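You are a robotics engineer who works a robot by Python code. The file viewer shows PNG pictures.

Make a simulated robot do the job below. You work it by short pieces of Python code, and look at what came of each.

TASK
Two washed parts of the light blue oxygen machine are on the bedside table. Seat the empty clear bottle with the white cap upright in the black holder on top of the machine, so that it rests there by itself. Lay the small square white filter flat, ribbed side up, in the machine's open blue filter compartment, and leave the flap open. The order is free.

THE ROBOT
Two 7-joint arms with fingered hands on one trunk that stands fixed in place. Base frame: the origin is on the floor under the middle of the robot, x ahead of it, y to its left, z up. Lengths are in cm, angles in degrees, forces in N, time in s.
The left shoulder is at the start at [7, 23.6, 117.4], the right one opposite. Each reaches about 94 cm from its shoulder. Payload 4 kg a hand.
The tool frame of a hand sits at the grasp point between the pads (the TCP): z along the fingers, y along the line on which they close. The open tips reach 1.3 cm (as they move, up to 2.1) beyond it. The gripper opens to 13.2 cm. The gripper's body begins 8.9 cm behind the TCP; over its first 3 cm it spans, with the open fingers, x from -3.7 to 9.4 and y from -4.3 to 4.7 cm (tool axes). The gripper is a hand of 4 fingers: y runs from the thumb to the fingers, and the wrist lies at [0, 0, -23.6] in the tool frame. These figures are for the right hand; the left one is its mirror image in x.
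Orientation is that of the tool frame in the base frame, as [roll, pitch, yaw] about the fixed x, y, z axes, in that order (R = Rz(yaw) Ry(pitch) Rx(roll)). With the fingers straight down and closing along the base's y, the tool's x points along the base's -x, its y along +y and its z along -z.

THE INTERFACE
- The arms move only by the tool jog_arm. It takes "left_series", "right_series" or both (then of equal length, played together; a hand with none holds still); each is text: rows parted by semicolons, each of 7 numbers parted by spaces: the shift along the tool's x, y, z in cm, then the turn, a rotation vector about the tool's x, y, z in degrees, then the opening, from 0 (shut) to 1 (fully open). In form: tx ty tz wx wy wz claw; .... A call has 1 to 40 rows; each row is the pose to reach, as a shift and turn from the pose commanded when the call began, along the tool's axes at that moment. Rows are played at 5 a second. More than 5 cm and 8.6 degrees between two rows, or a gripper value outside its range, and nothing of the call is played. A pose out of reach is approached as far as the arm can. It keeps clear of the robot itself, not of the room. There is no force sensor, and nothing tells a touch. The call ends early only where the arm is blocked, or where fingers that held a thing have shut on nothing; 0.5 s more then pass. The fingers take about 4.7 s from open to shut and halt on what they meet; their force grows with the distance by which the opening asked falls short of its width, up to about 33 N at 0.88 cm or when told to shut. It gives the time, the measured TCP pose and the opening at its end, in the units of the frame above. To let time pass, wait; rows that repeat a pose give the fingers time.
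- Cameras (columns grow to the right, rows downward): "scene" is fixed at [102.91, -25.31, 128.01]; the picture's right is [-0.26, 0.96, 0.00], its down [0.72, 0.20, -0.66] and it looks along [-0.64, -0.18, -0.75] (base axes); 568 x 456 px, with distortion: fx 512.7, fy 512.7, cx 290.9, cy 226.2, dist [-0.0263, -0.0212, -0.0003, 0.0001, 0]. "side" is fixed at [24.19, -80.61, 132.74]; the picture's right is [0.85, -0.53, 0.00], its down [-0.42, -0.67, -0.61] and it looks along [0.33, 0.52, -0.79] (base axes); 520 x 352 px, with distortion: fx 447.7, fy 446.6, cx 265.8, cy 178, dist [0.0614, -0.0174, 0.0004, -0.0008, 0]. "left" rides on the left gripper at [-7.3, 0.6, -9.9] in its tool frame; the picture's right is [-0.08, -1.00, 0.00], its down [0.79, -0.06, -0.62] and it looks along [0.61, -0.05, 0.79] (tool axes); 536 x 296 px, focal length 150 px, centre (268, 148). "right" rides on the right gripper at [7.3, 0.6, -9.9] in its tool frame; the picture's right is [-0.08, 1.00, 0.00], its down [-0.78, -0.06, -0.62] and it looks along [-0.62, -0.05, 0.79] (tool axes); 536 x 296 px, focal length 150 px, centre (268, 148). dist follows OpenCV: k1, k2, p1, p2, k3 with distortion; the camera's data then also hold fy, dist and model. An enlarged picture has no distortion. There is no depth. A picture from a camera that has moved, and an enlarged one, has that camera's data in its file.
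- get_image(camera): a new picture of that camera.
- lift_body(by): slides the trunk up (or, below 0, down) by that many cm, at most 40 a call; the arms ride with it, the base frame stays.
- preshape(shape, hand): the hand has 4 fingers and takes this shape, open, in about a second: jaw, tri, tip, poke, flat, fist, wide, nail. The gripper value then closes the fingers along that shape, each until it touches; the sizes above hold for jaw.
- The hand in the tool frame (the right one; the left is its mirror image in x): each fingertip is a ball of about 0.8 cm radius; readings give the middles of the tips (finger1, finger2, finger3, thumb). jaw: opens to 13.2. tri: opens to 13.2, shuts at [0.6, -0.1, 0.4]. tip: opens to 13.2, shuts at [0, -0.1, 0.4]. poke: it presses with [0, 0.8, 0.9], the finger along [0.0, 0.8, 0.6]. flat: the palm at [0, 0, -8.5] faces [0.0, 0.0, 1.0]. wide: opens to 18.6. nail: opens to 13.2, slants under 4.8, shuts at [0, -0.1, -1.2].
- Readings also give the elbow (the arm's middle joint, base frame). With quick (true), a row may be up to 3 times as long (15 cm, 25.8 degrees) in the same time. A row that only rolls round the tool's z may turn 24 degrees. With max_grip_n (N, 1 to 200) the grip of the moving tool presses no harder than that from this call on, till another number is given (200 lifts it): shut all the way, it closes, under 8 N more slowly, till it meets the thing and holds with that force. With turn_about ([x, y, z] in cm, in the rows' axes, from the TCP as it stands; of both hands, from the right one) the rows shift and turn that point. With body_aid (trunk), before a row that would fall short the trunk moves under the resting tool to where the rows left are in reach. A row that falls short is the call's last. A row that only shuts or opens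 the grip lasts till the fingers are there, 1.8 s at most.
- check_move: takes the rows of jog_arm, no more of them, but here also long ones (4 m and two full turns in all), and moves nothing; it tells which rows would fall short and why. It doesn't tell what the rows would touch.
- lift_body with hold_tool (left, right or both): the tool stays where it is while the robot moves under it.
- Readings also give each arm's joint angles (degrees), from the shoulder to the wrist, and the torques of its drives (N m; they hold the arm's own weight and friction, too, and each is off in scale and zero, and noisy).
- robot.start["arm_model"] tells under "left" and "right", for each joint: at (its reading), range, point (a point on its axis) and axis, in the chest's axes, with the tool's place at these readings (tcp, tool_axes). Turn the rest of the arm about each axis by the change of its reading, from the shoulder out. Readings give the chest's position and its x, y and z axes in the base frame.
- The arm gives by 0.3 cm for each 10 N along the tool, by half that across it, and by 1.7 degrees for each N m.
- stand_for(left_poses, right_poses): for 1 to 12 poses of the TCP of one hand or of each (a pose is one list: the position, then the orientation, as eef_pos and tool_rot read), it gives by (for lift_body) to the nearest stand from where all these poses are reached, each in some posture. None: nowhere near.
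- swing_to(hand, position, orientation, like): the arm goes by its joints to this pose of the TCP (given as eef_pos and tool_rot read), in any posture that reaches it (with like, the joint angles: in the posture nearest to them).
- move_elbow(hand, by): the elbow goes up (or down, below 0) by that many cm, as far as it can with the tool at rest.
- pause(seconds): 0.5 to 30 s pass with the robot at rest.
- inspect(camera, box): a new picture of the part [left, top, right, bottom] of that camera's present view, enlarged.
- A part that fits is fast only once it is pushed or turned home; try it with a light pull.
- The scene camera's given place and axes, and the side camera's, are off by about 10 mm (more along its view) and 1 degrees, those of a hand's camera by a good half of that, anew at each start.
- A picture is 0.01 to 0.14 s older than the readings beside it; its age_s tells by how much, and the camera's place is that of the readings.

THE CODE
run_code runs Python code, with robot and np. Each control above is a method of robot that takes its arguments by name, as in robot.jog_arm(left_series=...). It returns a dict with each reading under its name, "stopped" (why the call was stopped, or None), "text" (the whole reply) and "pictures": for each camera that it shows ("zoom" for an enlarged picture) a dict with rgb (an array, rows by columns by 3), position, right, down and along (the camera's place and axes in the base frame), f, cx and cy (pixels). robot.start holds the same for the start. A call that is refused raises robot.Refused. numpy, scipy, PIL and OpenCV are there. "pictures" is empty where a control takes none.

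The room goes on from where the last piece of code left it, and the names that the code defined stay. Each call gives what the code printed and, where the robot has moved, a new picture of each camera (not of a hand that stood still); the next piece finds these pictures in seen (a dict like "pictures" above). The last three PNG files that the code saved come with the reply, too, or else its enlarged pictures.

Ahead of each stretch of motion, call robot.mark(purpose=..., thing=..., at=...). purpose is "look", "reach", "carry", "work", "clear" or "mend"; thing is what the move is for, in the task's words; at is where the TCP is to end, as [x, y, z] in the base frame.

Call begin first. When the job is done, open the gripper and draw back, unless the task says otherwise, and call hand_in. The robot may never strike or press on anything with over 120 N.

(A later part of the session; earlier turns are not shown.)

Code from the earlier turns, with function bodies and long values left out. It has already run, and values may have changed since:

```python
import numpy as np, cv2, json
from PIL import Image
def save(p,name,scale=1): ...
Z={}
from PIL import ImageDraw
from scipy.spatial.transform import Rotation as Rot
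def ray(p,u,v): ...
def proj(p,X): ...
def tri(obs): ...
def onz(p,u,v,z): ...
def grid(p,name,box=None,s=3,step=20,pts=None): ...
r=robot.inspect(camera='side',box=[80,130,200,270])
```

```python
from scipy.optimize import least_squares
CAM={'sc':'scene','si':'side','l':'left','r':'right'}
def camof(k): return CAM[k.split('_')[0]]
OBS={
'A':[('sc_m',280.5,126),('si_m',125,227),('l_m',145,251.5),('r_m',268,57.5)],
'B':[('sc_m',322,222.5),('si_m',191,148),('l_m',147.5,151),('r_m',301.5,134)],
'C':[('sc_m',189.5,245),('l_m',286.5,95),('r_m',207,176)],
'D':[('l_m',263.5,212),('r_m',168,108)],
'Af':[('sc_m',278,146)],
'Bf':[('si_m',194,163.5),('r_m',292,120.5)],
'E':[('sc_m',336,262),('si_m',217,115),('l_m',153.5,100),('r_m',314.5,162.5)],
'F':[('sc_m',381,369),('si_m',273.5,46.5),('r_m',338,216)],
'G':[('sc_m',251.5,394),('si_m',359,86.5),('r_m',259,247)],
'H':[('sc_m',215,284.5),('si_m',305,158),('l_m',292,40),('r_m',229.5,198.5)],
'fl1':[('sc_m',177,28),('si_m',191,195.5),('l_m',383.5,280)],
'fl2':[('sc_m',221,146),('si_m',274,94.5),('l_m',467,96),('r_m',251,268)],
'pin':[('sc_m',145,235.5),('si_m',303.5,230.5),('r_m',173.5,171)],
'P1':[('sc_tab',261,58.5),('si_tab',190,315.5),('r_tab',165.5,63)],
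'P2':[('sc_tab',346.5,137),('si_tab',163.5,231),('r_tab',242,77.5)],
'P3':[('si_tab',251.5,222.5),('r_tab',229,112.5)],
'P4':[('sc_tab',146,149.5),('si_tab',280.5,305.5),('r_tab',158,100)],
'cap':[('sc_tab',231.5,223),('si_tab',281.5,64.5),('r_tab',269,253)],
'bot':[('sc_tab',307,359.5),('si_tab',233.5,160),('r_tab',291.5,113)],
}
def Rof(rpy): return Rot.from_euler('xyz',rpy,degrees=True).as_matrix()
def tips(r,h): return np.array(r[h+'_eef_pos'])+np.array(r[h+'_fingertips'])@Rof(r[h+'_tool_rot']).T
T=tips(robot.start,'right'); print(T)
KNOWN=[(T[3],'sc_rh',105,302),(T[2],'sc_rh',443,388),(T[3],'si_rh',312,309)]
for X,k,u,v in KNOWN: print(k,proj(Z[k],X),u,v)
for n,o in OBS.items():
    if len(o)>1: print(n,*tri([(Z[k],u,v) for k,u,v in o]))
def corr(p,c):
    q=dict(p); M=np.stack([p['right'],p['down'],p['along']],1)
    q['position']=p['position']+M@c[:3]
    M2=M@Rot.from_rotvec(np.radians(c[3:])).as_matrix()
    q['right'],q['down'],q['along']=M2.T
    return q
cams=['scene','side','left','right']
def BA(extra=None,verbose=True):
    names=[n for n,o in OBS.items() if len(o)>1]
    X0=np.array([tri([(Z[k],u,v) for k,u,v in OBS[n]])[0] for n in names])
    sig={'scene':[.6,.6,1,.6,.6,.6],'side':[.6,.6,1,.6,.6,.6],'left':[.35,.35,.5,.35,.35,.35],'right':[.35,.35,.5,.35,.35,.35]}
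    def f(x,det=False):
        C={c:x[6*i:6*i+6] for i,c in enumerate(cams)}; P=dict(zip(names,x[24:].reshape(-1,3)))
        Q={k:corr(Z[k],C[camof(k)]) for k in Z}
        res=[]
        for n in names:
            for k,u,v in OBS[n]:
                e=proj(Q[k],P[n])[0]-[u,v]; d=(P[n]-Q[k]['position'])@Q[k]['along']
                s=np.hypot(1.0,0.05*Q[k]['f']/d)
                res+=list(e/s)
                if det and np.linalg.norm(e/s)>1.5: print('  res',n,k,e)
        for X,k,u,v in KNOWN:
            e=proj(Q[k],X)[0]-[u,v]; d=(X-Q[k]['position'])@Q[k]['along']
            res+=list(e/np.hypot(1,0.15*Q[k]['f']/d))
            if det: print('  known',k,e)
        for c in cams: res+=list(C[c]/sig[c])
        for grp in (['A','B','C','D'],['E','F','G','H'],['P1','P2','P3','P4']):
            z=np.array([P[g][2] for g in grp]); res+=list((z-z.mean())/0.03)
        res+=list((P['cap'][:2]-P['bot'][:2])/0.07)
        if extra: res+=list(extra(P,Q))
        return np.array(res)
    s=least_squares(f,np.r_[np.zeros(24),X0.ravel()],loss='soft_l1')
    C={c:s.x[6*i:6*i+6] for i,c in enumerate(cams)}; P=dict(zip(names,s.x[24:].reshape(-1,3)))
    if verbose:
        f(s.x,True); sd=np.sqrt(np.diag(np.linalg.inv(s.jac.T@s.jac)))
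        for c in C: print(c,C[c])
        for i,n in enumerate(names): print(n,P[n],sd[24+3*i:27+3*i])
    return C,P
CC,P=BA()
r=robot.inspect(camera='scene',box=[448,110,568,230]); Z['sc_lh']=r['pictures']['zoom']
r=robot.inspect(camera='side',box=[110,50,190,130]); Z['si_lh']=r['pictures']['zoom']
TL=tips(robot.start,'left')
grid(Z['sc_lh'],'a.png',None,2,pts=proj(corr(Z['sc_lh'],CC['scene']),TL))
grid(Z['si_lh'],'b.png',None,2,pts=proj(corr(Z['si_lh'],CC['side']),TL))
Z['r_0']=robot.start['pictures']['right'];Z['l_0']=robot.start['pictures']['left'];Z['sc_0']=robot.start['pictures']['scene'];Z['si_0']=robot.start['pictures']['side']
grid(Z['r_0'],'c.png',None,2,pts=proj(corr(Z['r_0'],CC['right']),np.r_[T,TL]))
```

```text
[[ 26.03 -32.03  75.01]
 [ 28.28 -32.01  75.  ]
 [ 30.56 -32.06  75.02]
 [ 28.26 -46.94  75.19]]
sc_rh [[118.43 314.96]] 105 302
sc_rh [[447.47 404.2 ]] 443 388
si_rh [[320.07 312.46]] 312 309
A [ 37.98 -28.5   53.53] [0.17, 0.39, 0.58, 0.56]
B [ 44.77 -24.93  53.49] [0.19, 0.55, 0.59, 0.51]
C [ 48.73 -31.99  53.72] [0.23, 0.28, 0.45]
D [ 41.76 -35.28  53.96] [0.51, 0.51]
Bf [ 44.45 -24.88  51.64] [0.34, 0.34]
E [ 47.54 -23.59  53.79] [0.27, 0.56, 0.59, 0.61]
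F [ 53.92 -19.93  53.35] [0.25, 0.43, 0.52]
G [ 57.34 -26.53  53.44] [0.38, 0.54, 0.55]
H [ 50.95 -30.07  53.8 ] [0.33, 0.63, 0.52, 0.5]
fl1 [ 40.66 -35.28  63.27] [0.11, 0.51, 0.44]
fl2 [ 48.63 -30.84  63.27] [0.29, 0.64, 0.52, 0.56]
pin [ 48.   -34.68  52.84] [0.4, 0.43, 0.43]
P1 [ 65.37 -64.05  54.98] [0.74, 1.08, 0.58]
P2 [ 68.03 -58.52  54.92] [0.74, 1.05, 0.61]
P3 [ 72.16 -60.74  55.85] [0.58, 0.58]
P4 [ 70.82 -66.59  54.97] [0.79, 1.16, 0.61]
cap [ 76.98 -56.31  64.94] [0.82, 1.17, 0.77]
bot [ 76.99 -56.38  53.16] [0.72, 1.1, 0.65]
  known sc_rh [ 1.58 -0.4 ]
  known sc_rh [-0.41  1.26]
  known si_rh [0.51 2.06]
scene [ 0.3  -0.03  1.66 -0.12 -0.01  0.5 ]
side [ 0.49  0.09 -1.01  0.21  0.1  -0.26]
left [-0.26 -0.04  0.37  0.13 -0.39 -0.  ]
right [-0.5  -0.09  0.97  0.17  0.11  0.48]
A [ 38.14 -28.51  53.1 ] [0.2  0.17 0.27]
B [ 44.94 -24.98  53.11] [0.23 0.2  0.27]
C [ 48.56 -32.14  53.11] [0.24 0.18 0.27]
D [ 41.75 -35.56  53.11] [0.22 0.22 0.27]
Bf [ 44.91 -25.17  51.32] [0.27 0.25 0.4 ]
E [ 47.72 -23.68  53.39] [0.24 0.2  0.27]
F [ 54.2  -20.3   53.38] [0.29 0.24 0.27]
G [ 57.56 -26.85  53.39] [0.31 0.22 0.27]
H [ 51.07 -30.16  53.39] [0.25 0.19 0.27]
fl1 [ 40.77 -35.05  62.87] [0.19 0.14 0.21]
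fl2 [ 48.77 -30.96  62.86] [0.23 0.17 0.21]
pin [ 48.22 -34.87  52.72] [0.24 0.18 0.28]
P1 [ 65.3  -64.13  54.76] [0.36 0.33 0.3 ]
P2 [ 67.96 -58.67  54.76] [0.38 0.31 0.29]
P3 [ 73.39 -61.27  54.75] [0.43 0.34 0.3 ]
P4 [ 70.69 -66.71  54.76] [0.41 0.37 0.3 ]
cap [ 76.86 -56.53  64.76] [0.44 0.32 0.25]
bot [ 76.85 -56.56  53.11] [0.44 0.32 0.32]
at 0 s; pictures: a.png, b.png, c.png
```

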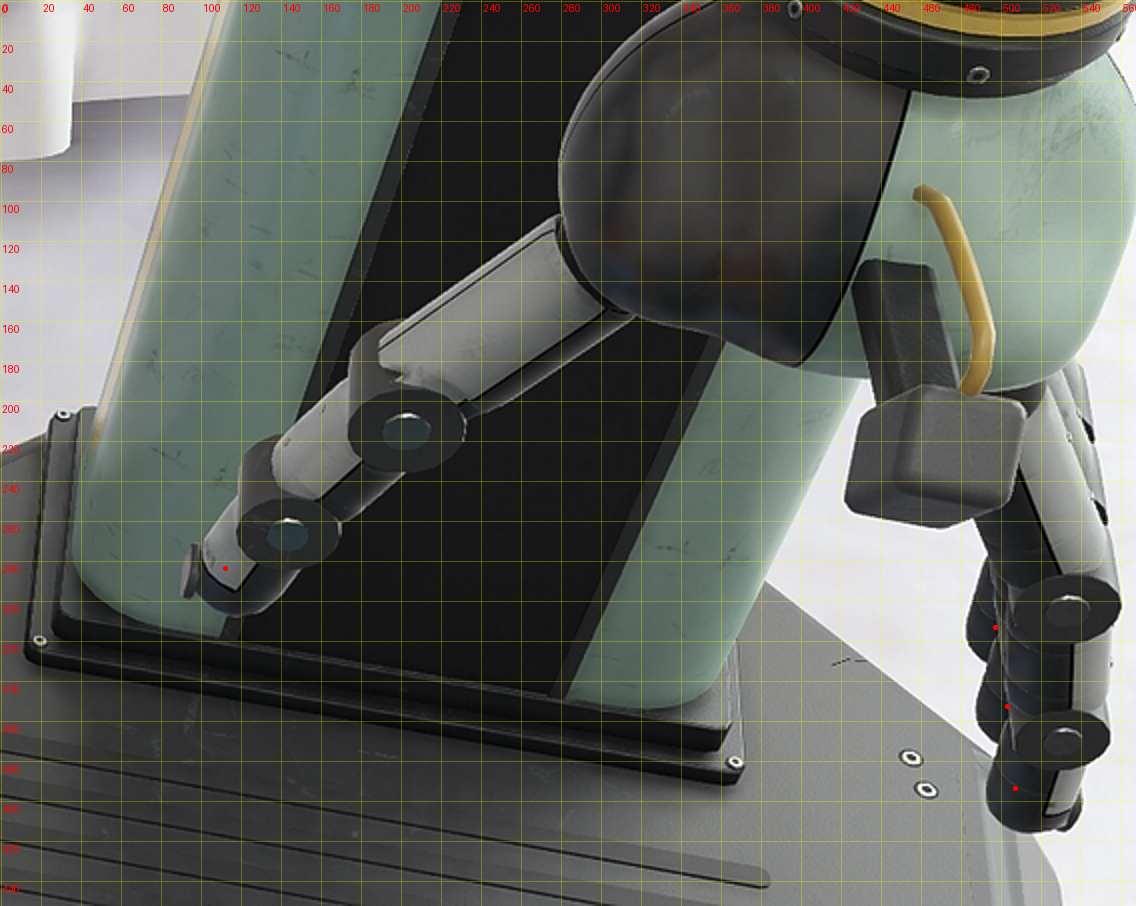

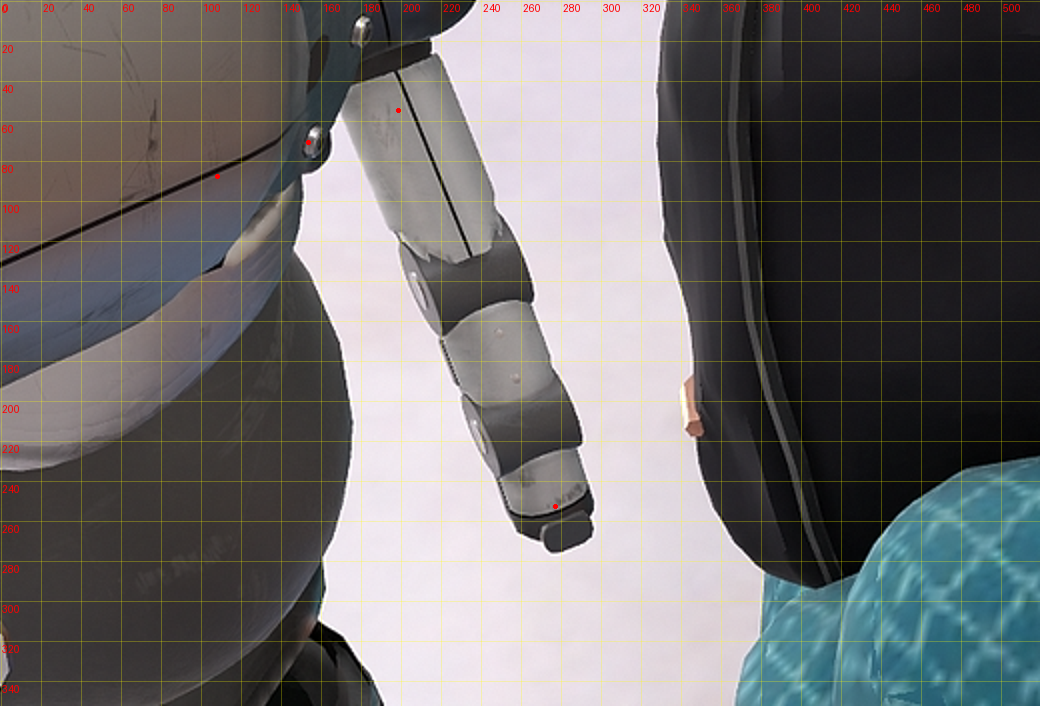

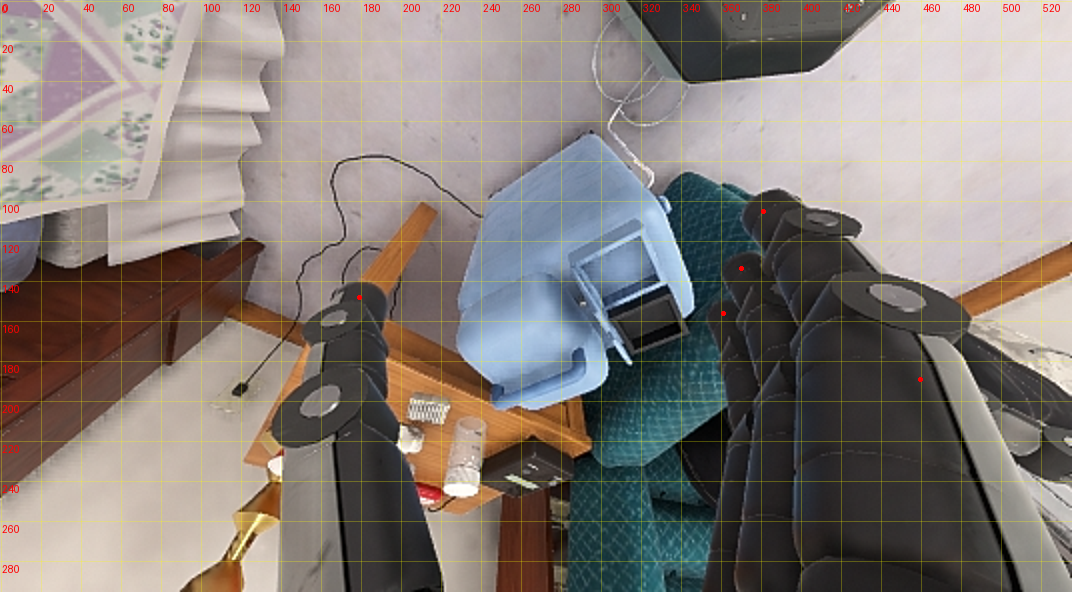

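```python
r=robot.inspect(camera='right',box=[140,120,230,190]); Z['r_th']=r['pictures']['zoom']
r=robot.inspect(camera='right',box=[335,85,445,175]); Z['r_fi']=r['pictures']['zoom']
r=robot.inspect(camera='left',box=[425,220,536,296]); Z['l_rh']=r['pictures']['zoom']
def sph(p,X,rad=0.8,n=24):
    out=[]
    for x in np.atleast_2d(X):
        d=x-p['position'];d/=np.linalg.norm(d);a=np.cross(d,[0.3,0.5,1]);a/=np.linalg.norm(a);b=np.cross(d,a)
        t=np.linspace(0,2*np.pi,n,endpoint=False)
        out+=list(proj(p,np.r_[[x],x+rad*(np.outer(np.cos(t),a)+np.outer(np.sin(t),b))]))
    return out
grid(Z['r_th'],'a.png',None,2,pts=sph(corr(Z['r_th'],CC['right']),T[3]))
grid(Z['r_fi'],'b.png',None,2,pts=sph(corr(Z['r_fi'],CC['right']),T[:3]))
grid(Z['l_rh'],'c.png',None,2,pts=sph(corr(Z['l_rh'],CC['left']),T[:3]))
```

```text
at 0 s; pictures: a.png, b.png, c.png
```

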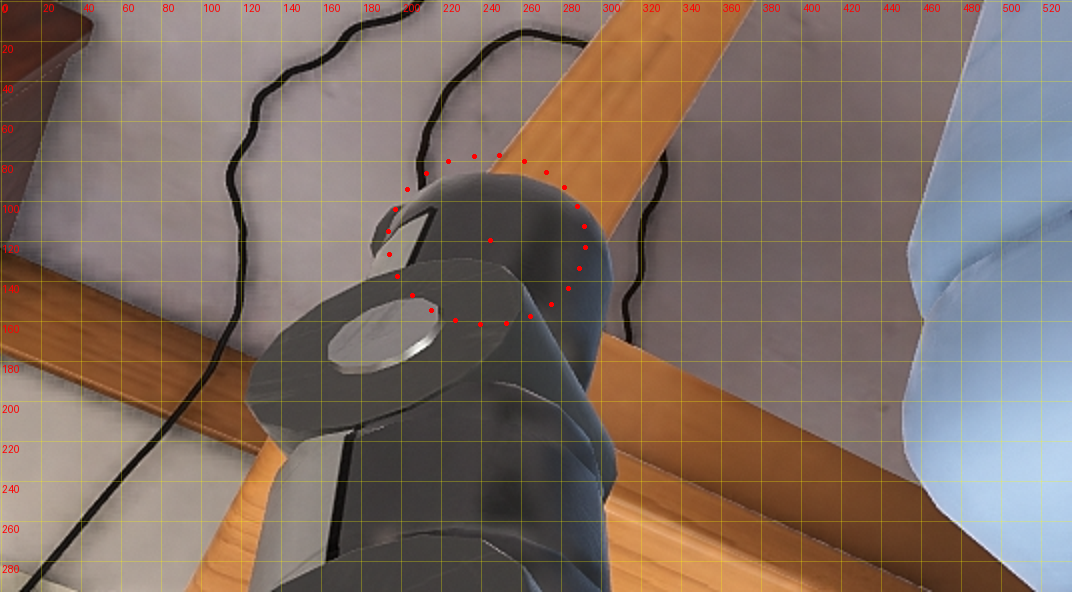

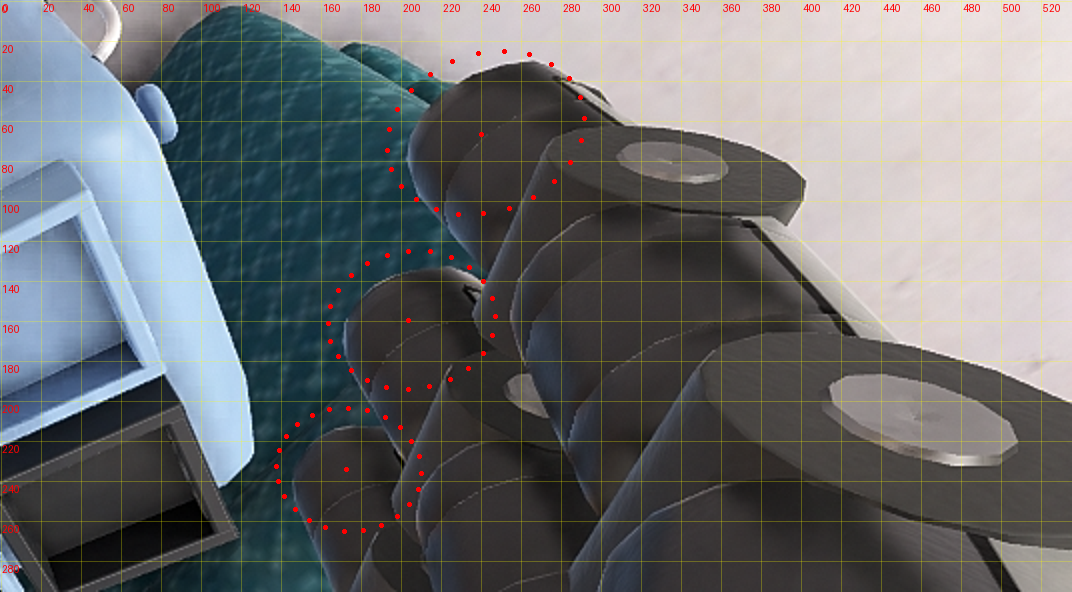

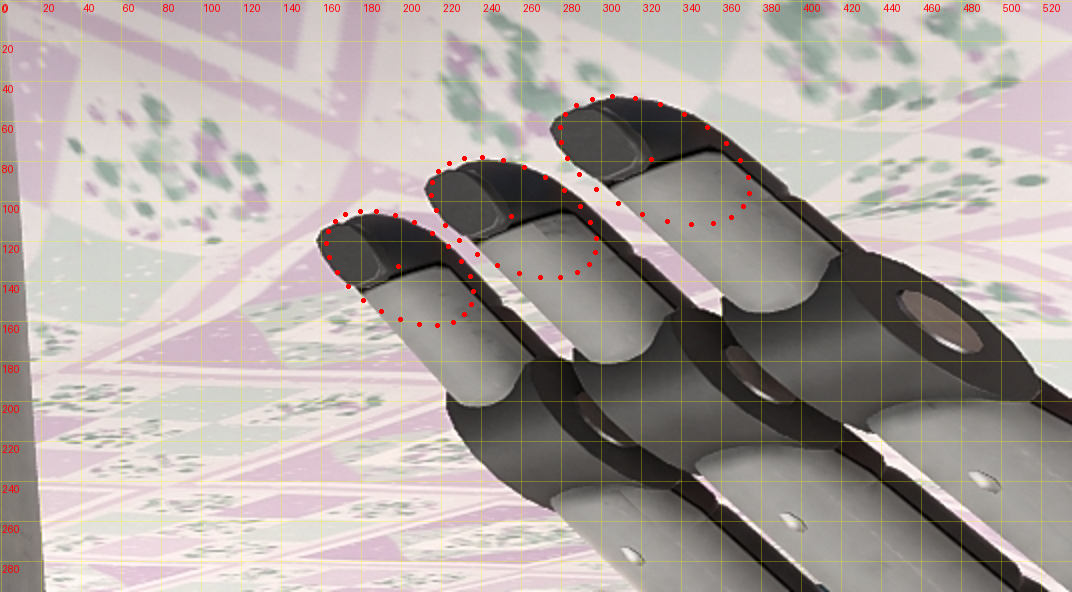

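```python
KNOWN+=[(TL[3],'sc_lh',121,284),(TL[0],'sc_lh',515,393),(TL[3],'si_lh',273,251),(T[3],'r_th',248,136),(T[0],'r_fi',250,71),(T[1],'r_fi',211,167),(T[2],'r_fi',181,243),(T[0],'l_rh',199,133),(T[2],'l_rh',325,79)]
KNOWN+=[(T[3],'r_th',248,136),(T[0],'r_fi',250,71),(T[2],'r_fi',181,243)]*2
CC,P=BA()
def Q(k): return corr(Z[k],CC[camof(k)])
def sq(n):
    X=np.array([P[a] for a in n]); print(n,'centre',X.mean(0),[ (round(np.linalg.norm(X[(i+1)%4]-X[i]),2), round(np.degrees(np.arctan2(*(X[(i+1)%4]-X[i])[1::-1])),1)) for i in range(4)])
sq('ABCD');sq('EFGH');sq(['P1','P2','P3','P4'])
sc,si=Q('sc_0'),Q('si_0')
print('cup rim',tri([(sc,29,258),(si,480,320)]))
print('tissue',tri([(sc,51,362),(si,472,272)]))
print('blue cap',tri([(sc,8,317),(si,504,296)]))
print('handle ends',tri([(sc,228,274),(si,324,220)]),tri([(sc,306,262),(si,263,192)]))
print('clock',tri([(sc,195,433),(si,400,165)]))
for uv in [(122,236),(229,455)]: print('table edge',onz(sc,*uv,53))
for uv in [(382,135),(366,350)]: print('table edge',onz(si,*uv,53))
# cap diameter
print([np.linalg.norm(onz(Q('sc_tab'),u,v,P['cap'][2])-P['cap']) for u,v in [(149.5,240),(313,207),(250,150.5),(213,295.5)]])
print([np.linalg.norm(onz(Q('sc_tab'),u,v,P['bot'][2]+.3)-P['bot']) for u,v in [(383,340),(290,430.5)]])
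r=robot.inspect(camera='scene',box=[0,200,280,456]); Z['sc_t2']=r['pictures']['zoom']
r=robot.inspect(camera='side',box=[320,120,520,352]); Z['si_t2']=r['pictures']['zoom']
r=robot.inspect(camera='right',box=[60,150,330,296]); Z['r_t2']=r['pictures']['zoom']
save(Z['sc_t2'],'a.png',2);save(Z['si_t2'],'b.png',2);save(Z['r_t2'],'c.png',2)
```

```text
res D l_m [-2.13 -0.06]
  res D r_m [-1.51  1.09]
  known sc_rh [ 1.75 -0.7 ]
  known sc_rh [1.97 0.64]
  known si_rh [0.87 1.15]
  known sc_lh [-3.4  -0.61]
  known sc_lh [0.39 0.09]
  known si_lh [ 1.77 -1.42]
  known r_th [-0.78 -3.24]
  known r_fi [-0.05  3.02]
  known r_fi [ 1.3  -0.14]
  known r_fi [-0.66 -1.78]
  known l_rh [-0.68  0.47]
  known l_rh [0.58 0.41]
  known r_th [-0.78 -3.24]
  known r_fi [-0.05  3.02]
  known r_fi [-0.66 -1.78]
  known r_th [-0.78 -3.24]
  known r_fi [-0.05  3.02]
  known r_fi [-0.66 -1.78]
scene [ 0.02 -0.09  2.12 -0.09  0.12  0.65]
side [ 0.47  0.12 -0.78  0.1   0.1   0.01]
left [-0.09 -0.03  0.49  0.11 -0.4   0.09]
right [-0.61 -0.33  1.09  0.04  0.09  0.76]
A [ 38.05 -28.65  53.09] [0.1  0.09 0.13]
B [ 44.85 -25.15  53.09] [0.11 0.1  0.13]
C [ 48.44 -32.3   53.1 ] [0.12 0.1  0.13]
D [ 41.63 -35.69  53.1 ] [0.12 0.17 0.13]
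Bf [ 44.81 -25.35  51.34] [0.17 0.19 0.3 ]
E [ 47.62 -23.86  53.37] [0.11 0.1  0.14]
F [ 54.1  -20.53  53.36] [0.13 0.11 0.14]
G [ 57.42 -27.06  53.37] [0.13 0.12 0.14]
H [ 50.94 -30.34  53.37] [0.11 0.1  0.14]
fl1 [ 40.68 -35.17  62.85] [0.09 0.09 0.1 ]
fl2 [ 48.66 -31.13  62.81] [0.1  0.09 0.1 ]
pin [ 48.08 -35.02  52.7 ] [0.12 0.11 0.16]
P1 [ 64.99 -64.25  54.69] [0.19 0.19 0.2 ]
P2 [ 67.65 -58.82  54.69] [0.19 0.18 0.2 ]
P3 [ 73.05 -61.43  54.68] [0.22 0.2  0.2 ]
P4 [ 70.34 -66.84  54.69] [0.21 0.2  0.2 ]
cap [ 76.53 -56.72  64.66] [0.2  0.18 0.19]
bot [ 76.52 -56.75  53.05] [0.2  0.19 0.22]
ABCD centre [ 43.24 -30.45  53.1 ] [(np.float64(7.64), np.float64(27.2)), (np.float64(8.0), np.float64(-63.3)), (np.float64(7.61), np.float64(-153.5)), (np.float64(7.9), np.float64(116.9))]
EFGH centre [ 52.52 -25.45  53.37] [(np.float64(7.28), np.float64(27.2)), (np.float64(7.33), np.float64(-63.0)), (np.float64(7.26), np.float64(-153.1)), (np.float64(7.29), np.float64(117.1))]
['P1', 'P2', 'P3', 'P4'] centre [ 69.01 -62.84  54.69] [(np.float64(6.05), np.float64(63.9)), (np.float64(6.0), np.float64(-25.8)), (np.float64(6.05), np.float64(-116.6)), (np.float64(5.95), np.float64(154.2))]
cup rim (array([ 65.48, -77.27,  65.04]), [0.13, 0.13])
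tissue (array([ 76.79, -69.89,  56.13]), [0.03, 0.03])
blue cap (array([ 74.05, -76.48,  61.81]), [0.03, 0.03])
handle ends (array([ 58.02, -48.16,  60.93]), [0.36, 0.36]) (array([ 52.05, -36.53,  60.55]), [0.07, 0.07])
clock (array([ 81.68, -44.55,  58.25]), [0.16, 0.16])
table edge [ 49.19 -72.97  53.  ]
table edge [ 81.68 -40.19  53.  ]
table edge [ 88.64 -32.67  53.  ]
table edge [ 52.08 -70.02  53.  ]
[np.float64(2.818207152930726), np.float64(2.854471883088376), np.float64(2.883431189241574), np.float64(2.7457445100558817)]
[np.float64(3.0783530178884093), np.float64(3.011734120607272)]
at 0 s; pictures: a.png, b.png, c.png
```

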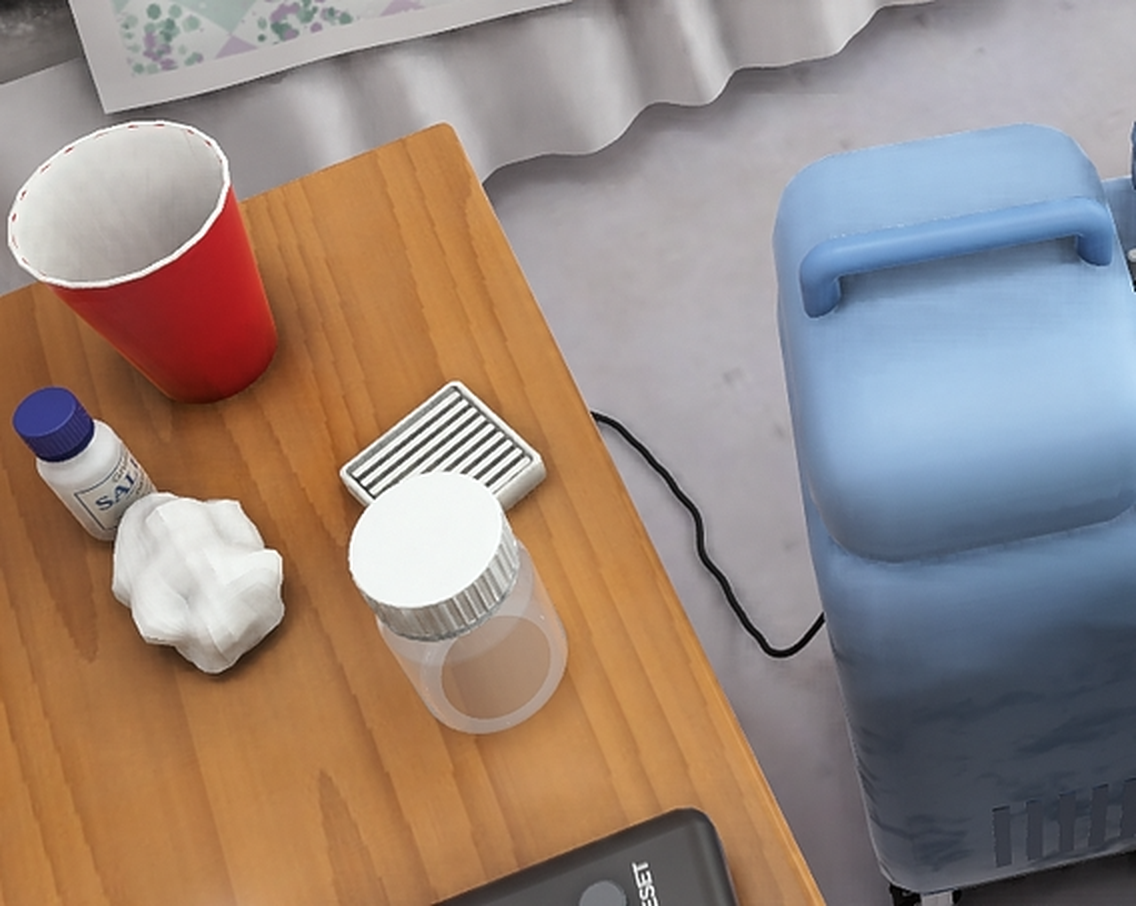

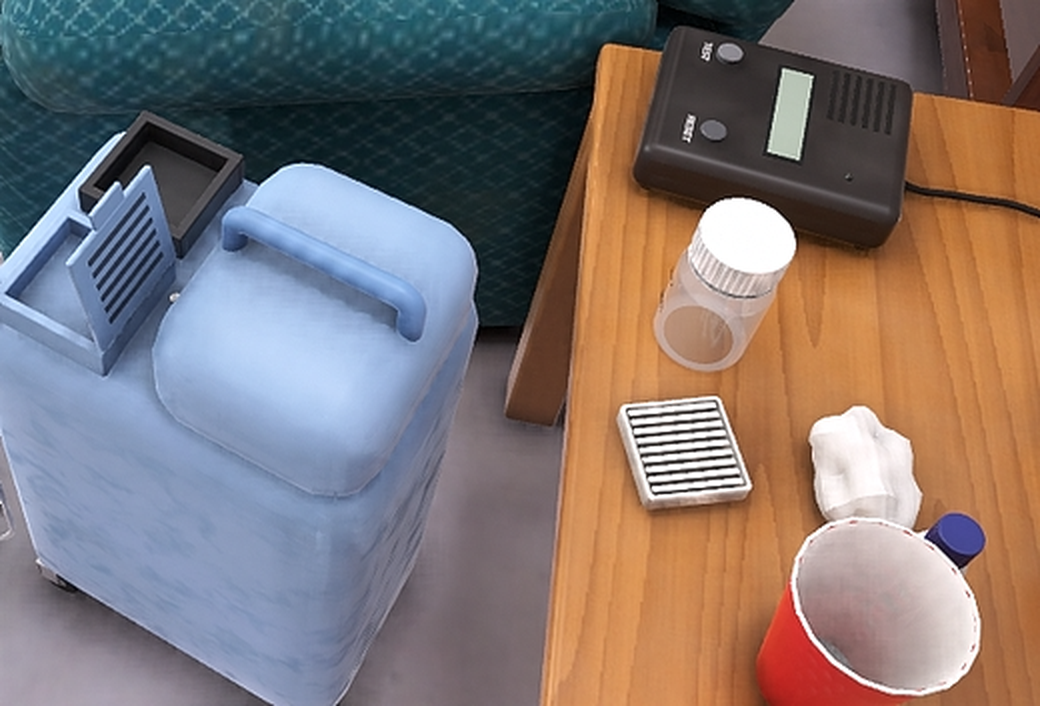

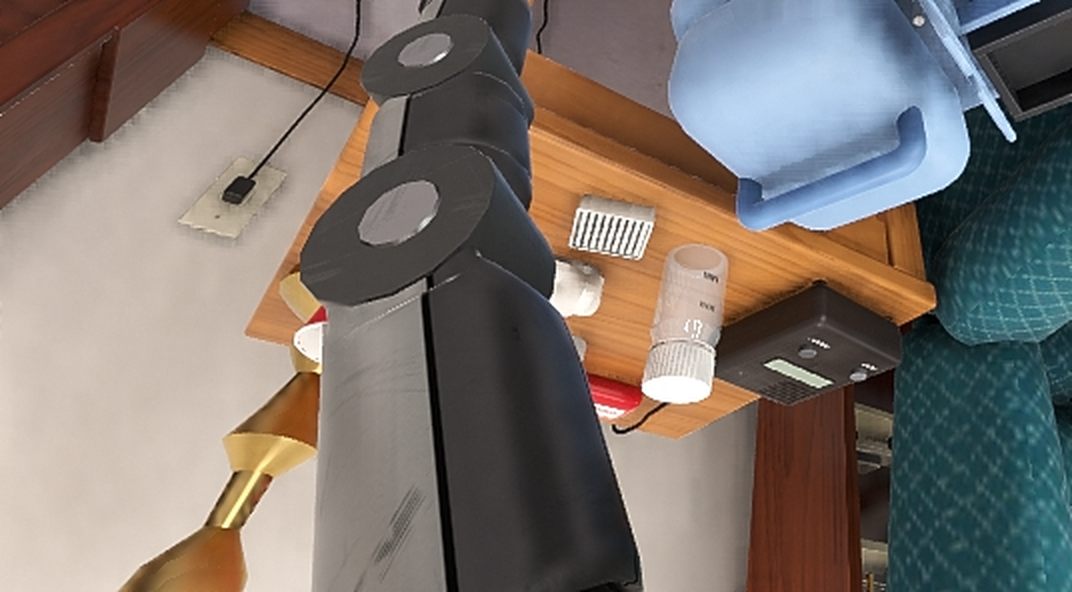

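```python
def onplane(p,u,v,X0,n):
    o,d=ray(p,u,v);return o+d*((np.array(X0)-o)@n)/(d@n)
R0=Rof(robot.start['right_tool_rot']);p0=np.array(robot.start['right_eef_pos'])
for nm,uv,x in [('f3 pip',(416.5,280),-3.3),('f3 dip',(438.5,353.5),-3.2),('f3 base',(355,162),-3.3),('th pip',(140.5,212.5),-1.2),('th dip',(109,273),-1.1)]:
    print(nm,(onplane(Q('sc_rh'),*uv,p0+R0[:,0]*x,R0[:,0])-p0)@R0)
print('block',(tri([(Q('sc_rh'),241,159),(Q('si_rh'),322,70)])[0]-p0)@R0,(tri([(Q('sc_rh'),244,83),(Q('si_rh'),312,34)])[0]-p0)@R0)
def below(k,uv,X):
    o,d=ray(Q(k),*uv); t=((X-o)[:2]@d[:2])/(d[:2]@d[:2]); Y=o+t*d; return Y[2].round(2),np.linalg.norm((Y-X)[:2]).round(2)
print('comp floor',below('sc_m',(278,146),P['A']),below('si_m',(194,163.5),P['B']),below('l_m',(243,204.5),P['D']),below('r_m',(292,120.5),P['B']))
print('holder floor',below('sc_m',(332,284.5),P['E']),below('si_m',(275,66),P['F']),below('l_m',(260.5,42.5),P['H']),below('r_m',(253,229),P['G']))
U=np.array([np.cos(np.radians(27)),np.sin(np.radians(27)),0]);V=np.array([-U[1],U[0],0]);UP=np.array([0,0,1.])
CM=np.mean([P[a] for a in 'ABCD'],0);HM=np.mean([P[a] for a in 'EFGH'],0);FM=np.mean([P[a] for a in ['P1','P2','P3','P4']],0)
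def muv(X): X=np.array(X);return np.array([(X-CM)@U,(X-CM)@V,X[2]])
for o in ([('sc_m',197,48),('si_m',214,145),('l_m',431,242)],[('sc_m',212,87),('si_m',242.5,111),('l_m',463,177)]):
    X,e=tri([(Q(k),u,v) for k,u,v in o]);print('tab',muv(X),e)
print(muv(P['fl1']),muv(P['fl2']),muv(HM))
print('lamp',onz(Q('r_0'),150,230,55))
print('armrest',tri([(sc,490,335),(si,192,125)]),tri([(sc,490,335),(Q('l_0'),255,15)]))
# filter box overlay
def boxpts(c,ang,a,b,z0,z1,n=14):
    e1=np.array([np.cos(np.radians(ang)),np.sin(np.radians(ang)),0]);e2=np.array([-e1[1],e1[0],0]);out=[]
    for z in (z0,z1):
        for t in np.linspace(-1,1,n):
            for s in (-1,1):
                out+= [np.r_[c[:2],z]+e1*a/2*t+e2*b/2*s, np.r_[c[:2],z]+e1*a/2*s+e2*b/2*t]
    return np.array(out)
B=boxpts(FM,64,6.5,6.5,53.2,54.7)
grid(Z['si_tab'],'a.png',[140,205,300,345],6,0,proj(Q('si_tab'),B))
grid(Z['r_tab'],'b.png',[140,30,265,130],7,0,proj(Q('r_tab'),B))
grid(Z['sc_tab'],'c.png',[125,40,380,220],4,0,proj(Q('sc_tab'),B))
def ori(h,t,roll=0):
    hv=np.array([np.cos(np.radians(h)),np.sin(np.radians(h)),0]);t=np.radians(t)
    z=-UP*np.cos(t)-hv*np.sin(t);x=hv*np.cos(t)-UP*np.sin(t)
    return np.stack([x,np.cross(z,x),z],1)@Rot.from_euler('x',roll,degrees=True).as_matrix()
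def rpy(R): return list(Rot.from_matrix(R).as_euler('xyz',degrees=True))
for nm,ps in {'f30':[[68,-62.3,54.8]+rpy(ori(154,30))],'f35':[[68,-62.3,54.8]+rpy(ori(154,35))],'f20':[[68,-62.3,54.8]+rpy(ori(154,20))],'b35':[[76.5,-56.7,63]+rpy(ori(154,35))],'b45':[[76.5,-56.7,62]+rpy(ori(154,45))]}.items():
    print(nm,robot.stand_for(right_poses=[[float(a) for a in p] for p in ps])['text'])
```

```text
f3 pip [-3.3   5.87 -5.07]
f3 dip [-3.2   7.03 -1.83]
f3 base [-3.3   3.15 -9.68]
th pip [-1.2  -5.65 -4.99]
th dip [-1.1  -7.04 -1.9 ]
block [ -5.66  -0.67 -10.59] [ -5.64  -0.66 -13.52]
comp floor (np.float64(51.17), np.float64(0.02)) (np.float64(51.11), np.float64(0.03)) (np.float64(51.27), np.float64(0.05)) (np.float64(51.13), np.float64(0.16))
holder floor (np.float64(51.08), np.float64(0.03)) (np.float64(51.12), np.float64(0.02)) (np.float64(51.14), np.float64(0.01)) (np.float64(51.12), np.float64(0.02))
tab [-1.46 -2.78 64.23] [0.02, 0.02, 0.03]
tab [ 1.56 -2.79 64.21] [0.05, 0.01, 0.05]
[-4.43 -3.05 62.85] [ 4.51 -3.07 62.81] [10.54  0.24 53.37]
lamp [ 83.94 -95.2   55.  ]
armrest (array([51.7 , -4.39, 51.41]), [0.86, 0.86]) (array([49.5 , -3.85, 46.95]), [0.05, 0.05])
f30 by: -40.0
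f35 by: -40.0
f20 by: -40.0
b35 by: -30.0
b45 by: -40.0
at 0 s; pictures: scene, side, a.png, b.png, c.png
```

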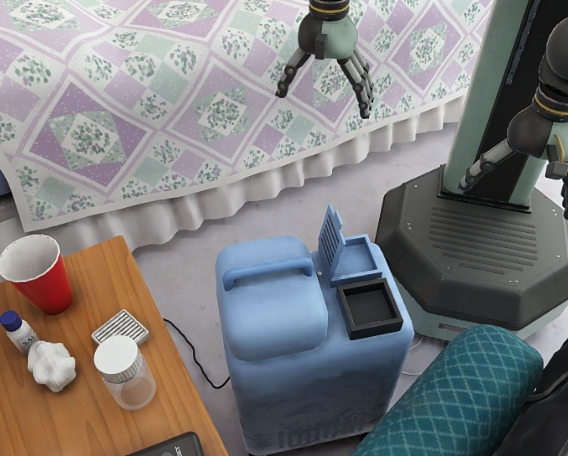

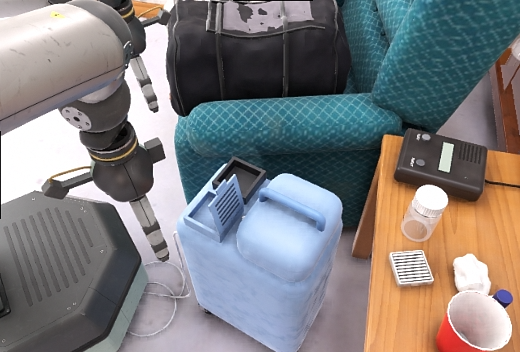

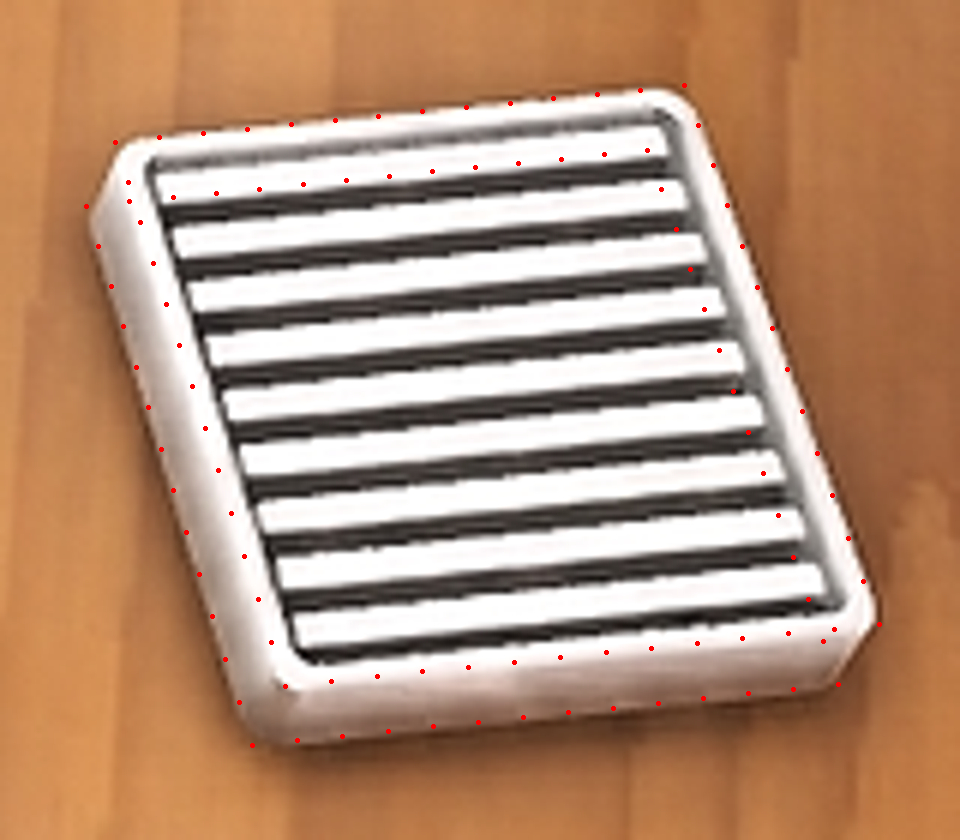

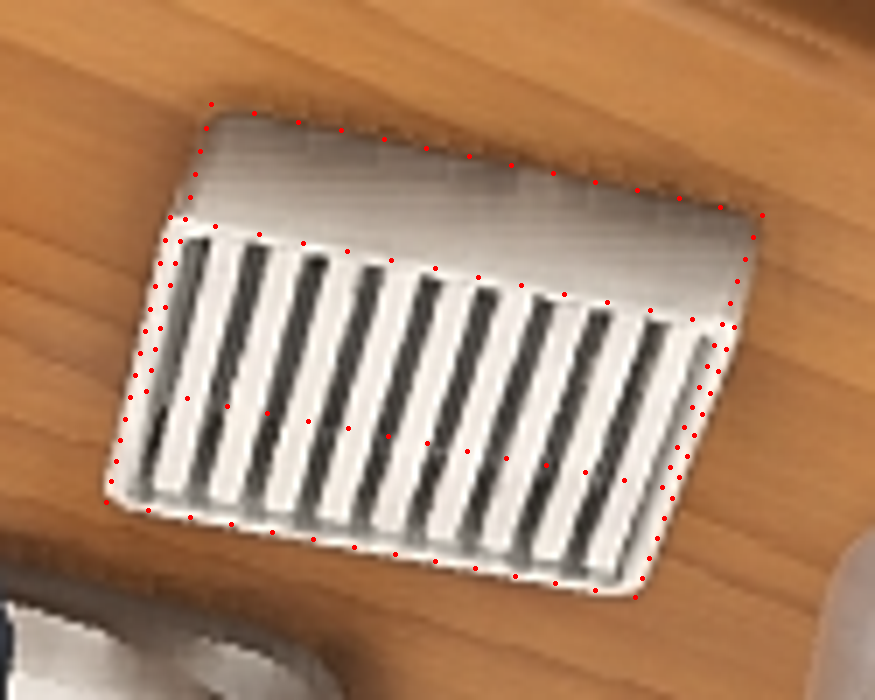

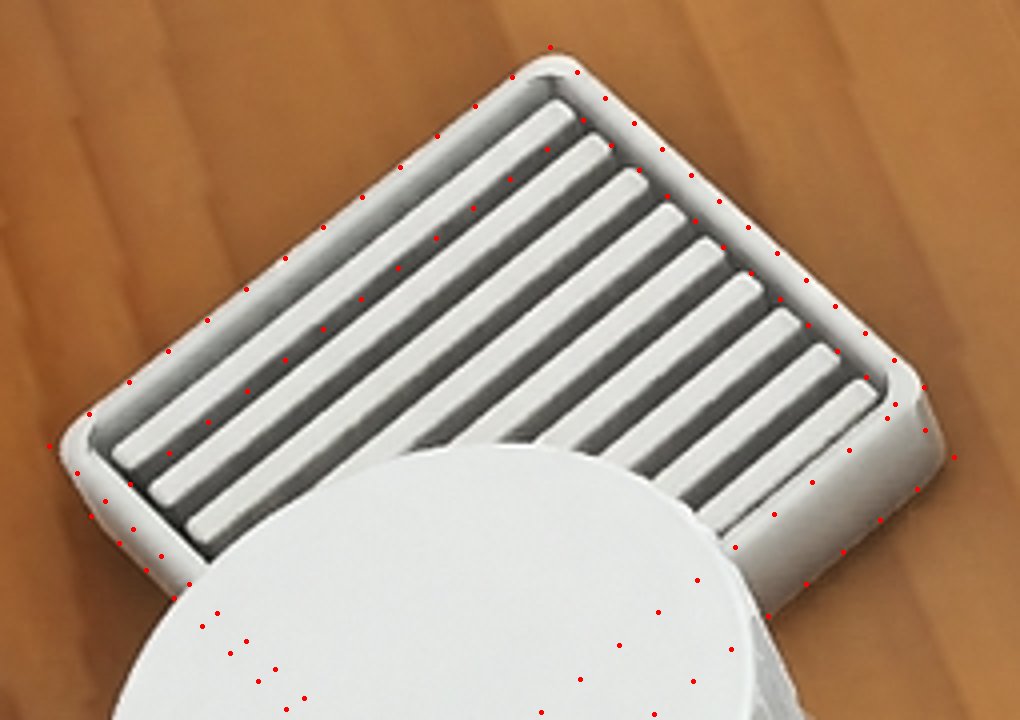

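```python
AM=robot.start['arm_model']
def fk(h,q,chest):
    m=AM[h];R=np.eye(3);t=np.zeros(3);pts=[]
    for i in range(7):
        p=np.array(m['point'][i]);a=np.array(m['axis'][i]);a=a/np.linalg.norm(a)
        pts.append(R@p+t+chest)
        Ri=Rot.from_rotvec(a*np.radians(q[i]-m['at'][i])).as_matrix()
        t=t+R@(p-Ri@p);R=R@Ri
    return R@np.array(m['tcp'])+t+chest,R@np.array(m['tool_axes']).T,pts
def ik(h,p,R,q0,chest,w=0.002):
    lo,hi=np.array(AM[h]['range']).T;q0=np.clip(q0,lo+.01,hi-.01)
    def f(q):
        a,b,_=fk(h,q,chest);return np.r_[a-p,30*Rot.from_matrix(R.T@b).as_rotvec(),w*(q-q0)]
    s=least_squares(f,q0,bounds=(lo,hi));return s.x,np.linalg.norm(s.fun[:6])
ch=np.array(robot.start['chest position'])
for dz in (-24,-30):
    q=np.array(robot.start['right_joint angles']);print('dz',dz)
    for nm,p,R in [('start',p0,R0),('hover',[64,-60,66],ori(154,35)),('f',[68,-62.3,54.8],ori(154,35)),('mid',[55,-42,70],ori(135,30)),('fp',CM+V*1.5+UP*1.3,ori(117,22)),('mid',[55,-42,74],ori(135,30)),('b',[76.5,-56.7,63],ori(154,40)),('b up',[72,-54,76],ori(154,40)),('bp up',HM+UP*22,ori(120,40)),('bp',HM+UP*7.6,ori(120,40))]:
        q,e=ik('right',np.array(p),R,q,ch+UP*dz);pts=fk('right',q,ch+UP*dz)[2]
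        print(nm,q.round(0),round(e,2),'elbow',pts[3].round(0),'wrist',pts[5].round(0))
# bed and chair
print('bed hem',tri([(sc,25,231),(Q('r_0'),73,99)]))
for uv in [(178,20),(168,60),(172,110)]: print('bag', [onz(si,*uv,z).round(0) for z in (45,55,65)])
for uv in [(568,330),(545,370)]: print('bag sc', [onz(sc,*uv,z).round(0) for z in (45,55,65)])
qL=np.array(robot.start['left_joint angles'])
for p,R in [([32,20,80],ori(180,0)),([32,22,82],ori(160,15)),([34,24,86],ori(180,20))]:
    q,e=ik('left',np.array(p),R,qL,ch);print(q.round(0),e,fk('left',q,ch)[2][3])
```

```text
dz -24
start [ 24. 113.  -4. 144. -84.  29.  50.] 0.15 elbow [  4. -56. 107.] wrist [ 29. -40.  99.]
hover [ 49.  67. -35.  80. -70. -33.  18.] 0.0 elbow [ 20. -55.  86.] wrist [ 52. -54.  85.]
f [ 47.  59. -42.  61. -50. -29.   2.] 0.0 elbow [ 23. -52.  82.] wrist [ 56. -56.  74.]
mid [ 119.   58. -120.  114.  -84.  -18.   98.] 0.0 elbow [ 26. -52. 102.] wrist [ 47. -34.  90.]
fp [  99.   39. -122.  125.  -83.  -21.  150.] 0.0 elbow [ 35. -44.  96.] wrist [ 39. -21.  76.]
mid [ 129.   56. -125.  114.  -84.  -12.   98.] 0.0 elbow [ 25. -51. 106.] wrist [ 47. -34.  94.]
b [ 106.   46. -140.   61.  -33.   -3.   51.] 0.0 elbow [ 32. -47.  98.] wrist [ 63. -50.  81.]
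b up [ 127.   52. -140.   79.  -49.   -6.   51.] 0.0 elbow [ 27. -50. 105.] wrist [ 58. -47.  94.]
bp up [ 132.   14. -131.  117.  -84.    6.  147.] 0.0 elbow [ 34. -30. 115.] wrist [ 45. -12.  93.]
bp [ 114.    9. -138.  112.  -78.   -9.  156.] 0.0 elbow [ 40. -27. 106.] wrist [ 45. -12.  79.]
dz -30
start [ 24. 121.   3. 140. -84.  40.  46.] 0.0 elbow [  2. -53. 105.] wrist [ 28. -39.  99.]
hover [-36. 125.  12.  88. -38.   2.  53.] 0.0 elbow [ 22. -52. 102.] wrist [ 52. -54.  85.]
f [-62. 129.  17.  72. -23.   3.  55.] 0.0 elbow [ 28. -50.  96.] wrist [ 56. -56.  74.]
mid [-29. 141.  21. 117. -60.   1. 103.] 0.0 elbow [ 23. -44. 111.] wrist [ 47. -34.  90.]
fp [-60. 147.  43. 132. -72.  -9. 153.] 0.0 elbow [ 34. -41. 101.] wrist [ 39. -21.  76.]
mid [-34. 131.  40. 114. -78.  -0.  97.] 0.0 elbow [ 22. -48. 106.] wrist [ 47. -34.  94.]
b [-63. 138.  28.  65. -32.   3.  57.] 0.0 elbow [ 32. -46.  97.] wrist [ 63. -50.  81.]
b up [-42. 135.  27.  79. -47.   4.  56.] 0.0 elbow [ 26. -47. 105.] wrist [ 58. -47.  94.]
bp up [-39. 147.  54. 124. -84.   5. 135.] 6.6 elbow [ 28. -40. 110.] wrist [ 43. -20.  95.]
bp [-62. 147.  55. 121. -84. -14. 142.] 6.3 elbow [ 35. -40. 100.] wrist [ 44. -19.  81.]
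bed hem (array([  35.53, -115.26,   26.89]), [0.06, 0.06])
bag [array([72., 50., 45.]), array([66., 35., 55.]), array([61., 20., 65.])]
bag [array([60., 32., 45.]), array([56., 19., 55.]), array([52.,  6., 65.])]
bag [array([51., 11., 45.]), array([48.,  1., 55.]), array([ 45., -10.,  65.])]
bag sc [array([44., 10., 45.]), array([51.,  6., 55.]), array([58.,  2., 65.])]
bag sc [array([53.,  6., 45.]), array([59.,  2., 55.]), array([65., -2., 65.])]
[ -22.    3.   -7.  144.    0. -115.   98.] 4.83332698876783 [-3.16 24.99 84.03]
[  12.   50.  -58.  144.   84. -115.   57.] 4.317028381995082 [13.64 48.44 93.92]
[  25.   55.  -67.  144.   84. -115.   82.] 6.278923234722222 [17.58 50.29 97.72]
at 0 s; pictures: none, as the robot has not moved
```

```python
from scipy.spatial.transform import Slerp
from scipy.interpolate import CubicSpline, PchipInterpolator
robot.mark(purpose='reach',thing='small square white filter',at=[67.2,-62.0,54.7])
last=robot.preshape(shape='tip',hand='right');print(last['text'])
CMD={h:[np.array(robot.start[h+'_eef_pos']),Rof(robot.start[h+'_tool_rot']),1.0] for h in ('left','right')}
def rows(h,poses):
    p0,R0,_=CMD[h];out=[]
    for p,R,g in poses:
        out.append(' '.join('%.3f'%a for a in np.r_[R0.T@(np.array(p)-p0),np.degrees(Rot.from_matrix(R0.T@R).as_rotvec()),g]))
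    return '; '.join(out)
def path(h,wps,n,ease=True):
    W=[CMD[h]]+[[np.array(p,float),R,g] for p,R,g in wps]
    d=[0]
    for a,b in zip(W,W[1:]): d.append(d[-1]+max(np.linalg.norm(b[0]-a[0]),0.4*np.degrees(Rot.from_matrix(a[1].T@b[1]).magnitude()),1e-3))
    d=np.array(d)/d[-1]
    sp=PchipInterpolator(d,np.array([np.r_[w[0],w[2],Rot.from_matrix(W[0][1].T@w[1]).as_rotvec()] for w in W]))
    s=np.arange(1,n+1)/n
    if ease: s=0.35*s+0.65*(1-np.cos(np.pi*s))/2
    return [(v[:3],W[0][1]@Rot.from_rotvec(v[4:]).as_matrix(),float(np.clip(v[3],0,1))) for v in sp(s)]
def go(right=None,left=None,check=False,**kw):
    global last
    a={}
    if right: a['right_series']=rows('right',right)
    if left: a['left_series']=rows('left',left)
    if check:
        print(robot.check_move(**a)['text']);return
    last=robot.jog_arm(**a,**kw)
    for h,ps in (('right',right),('left',left)):
        if ps:
            CMD[h]=[np.array(ps[-1][0]),ps[-1][1],ps[-1][2]]
            print(h,'pos',last[h+'_eef_pos'],'err',np.array(last[h+'_eef_pos'])-CMD[h][0],'rot err',np.degrees(Rot.from_matrix(CMD[h][1].T@Rof(last[h+'_tool_rot'])).as_rotvec()),'w',last[h+'_width'],'\n q',last[h+'_joint angles'],'elbow',last[h+'_elbow'],'\n tips',last[h+'_fingertips'],'\n tq',last[h+'_joint torques'])
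    print('stopped',last['stopped'],'t',last['t'],'chest',last['chest position'])
r=robot.inspect(camera='scene',box=[260,10,410,140])
```

```text
t: 0.9
left_eef_pos: [40.42, -7.13, 72.62]
left_tool_rot: [179.9, -0.2, -180.0]
left_width: 13.16
left_shape: jaw
left_fingertips: [[-2.33, 7.39, 0.44], [-0.02, 7.43, 0.47], [2.3, 7.41, 0.53], [0.02, -7.64, 0.37]]
left_joint angles: [13.8, -5.8, -48.4, 100.6, 15.6, -114.8, 124.1]
left_joint torques: [9.89, -9.04, 1.82, 10.84, -0.22, -0.04, 0.07]
left_elbow: [16.93, 17.8, 84.66]
right_eef_pos: [28.28, -39.44, 75.51]
right_tool_rot: [179.9, -0.1, -180.0]
right_width: 13.19
right_shape: tip
right_fingertips: [[2.25, 9.92, -0.97], [0.04, 7.42, 0.51], [-2.2, 10.03, -1.02], [0.02, -7.64, 0.45]]
right_joint angles: [-8.4, 92.1, -17.9, 135.1, -69.4, -16.8, 41.8]
right_joint torques: [6.99, 12.36, 7.51, 0.45, -0.2, 0.18, 0.41]
right_elbow: [10.05, -58.5, 117.06]
trunk travel left (down, up): [-65.3, 28.7]
chest position: [0.25, -0.31, 117.37]
chest axes: [[1.0, 0.0, -0.002], [0.0, 1.0, 0.002], [0.002, -0.002, 1.0]]
at 1 s; pictures: scene, side, 026_zoom.png
```

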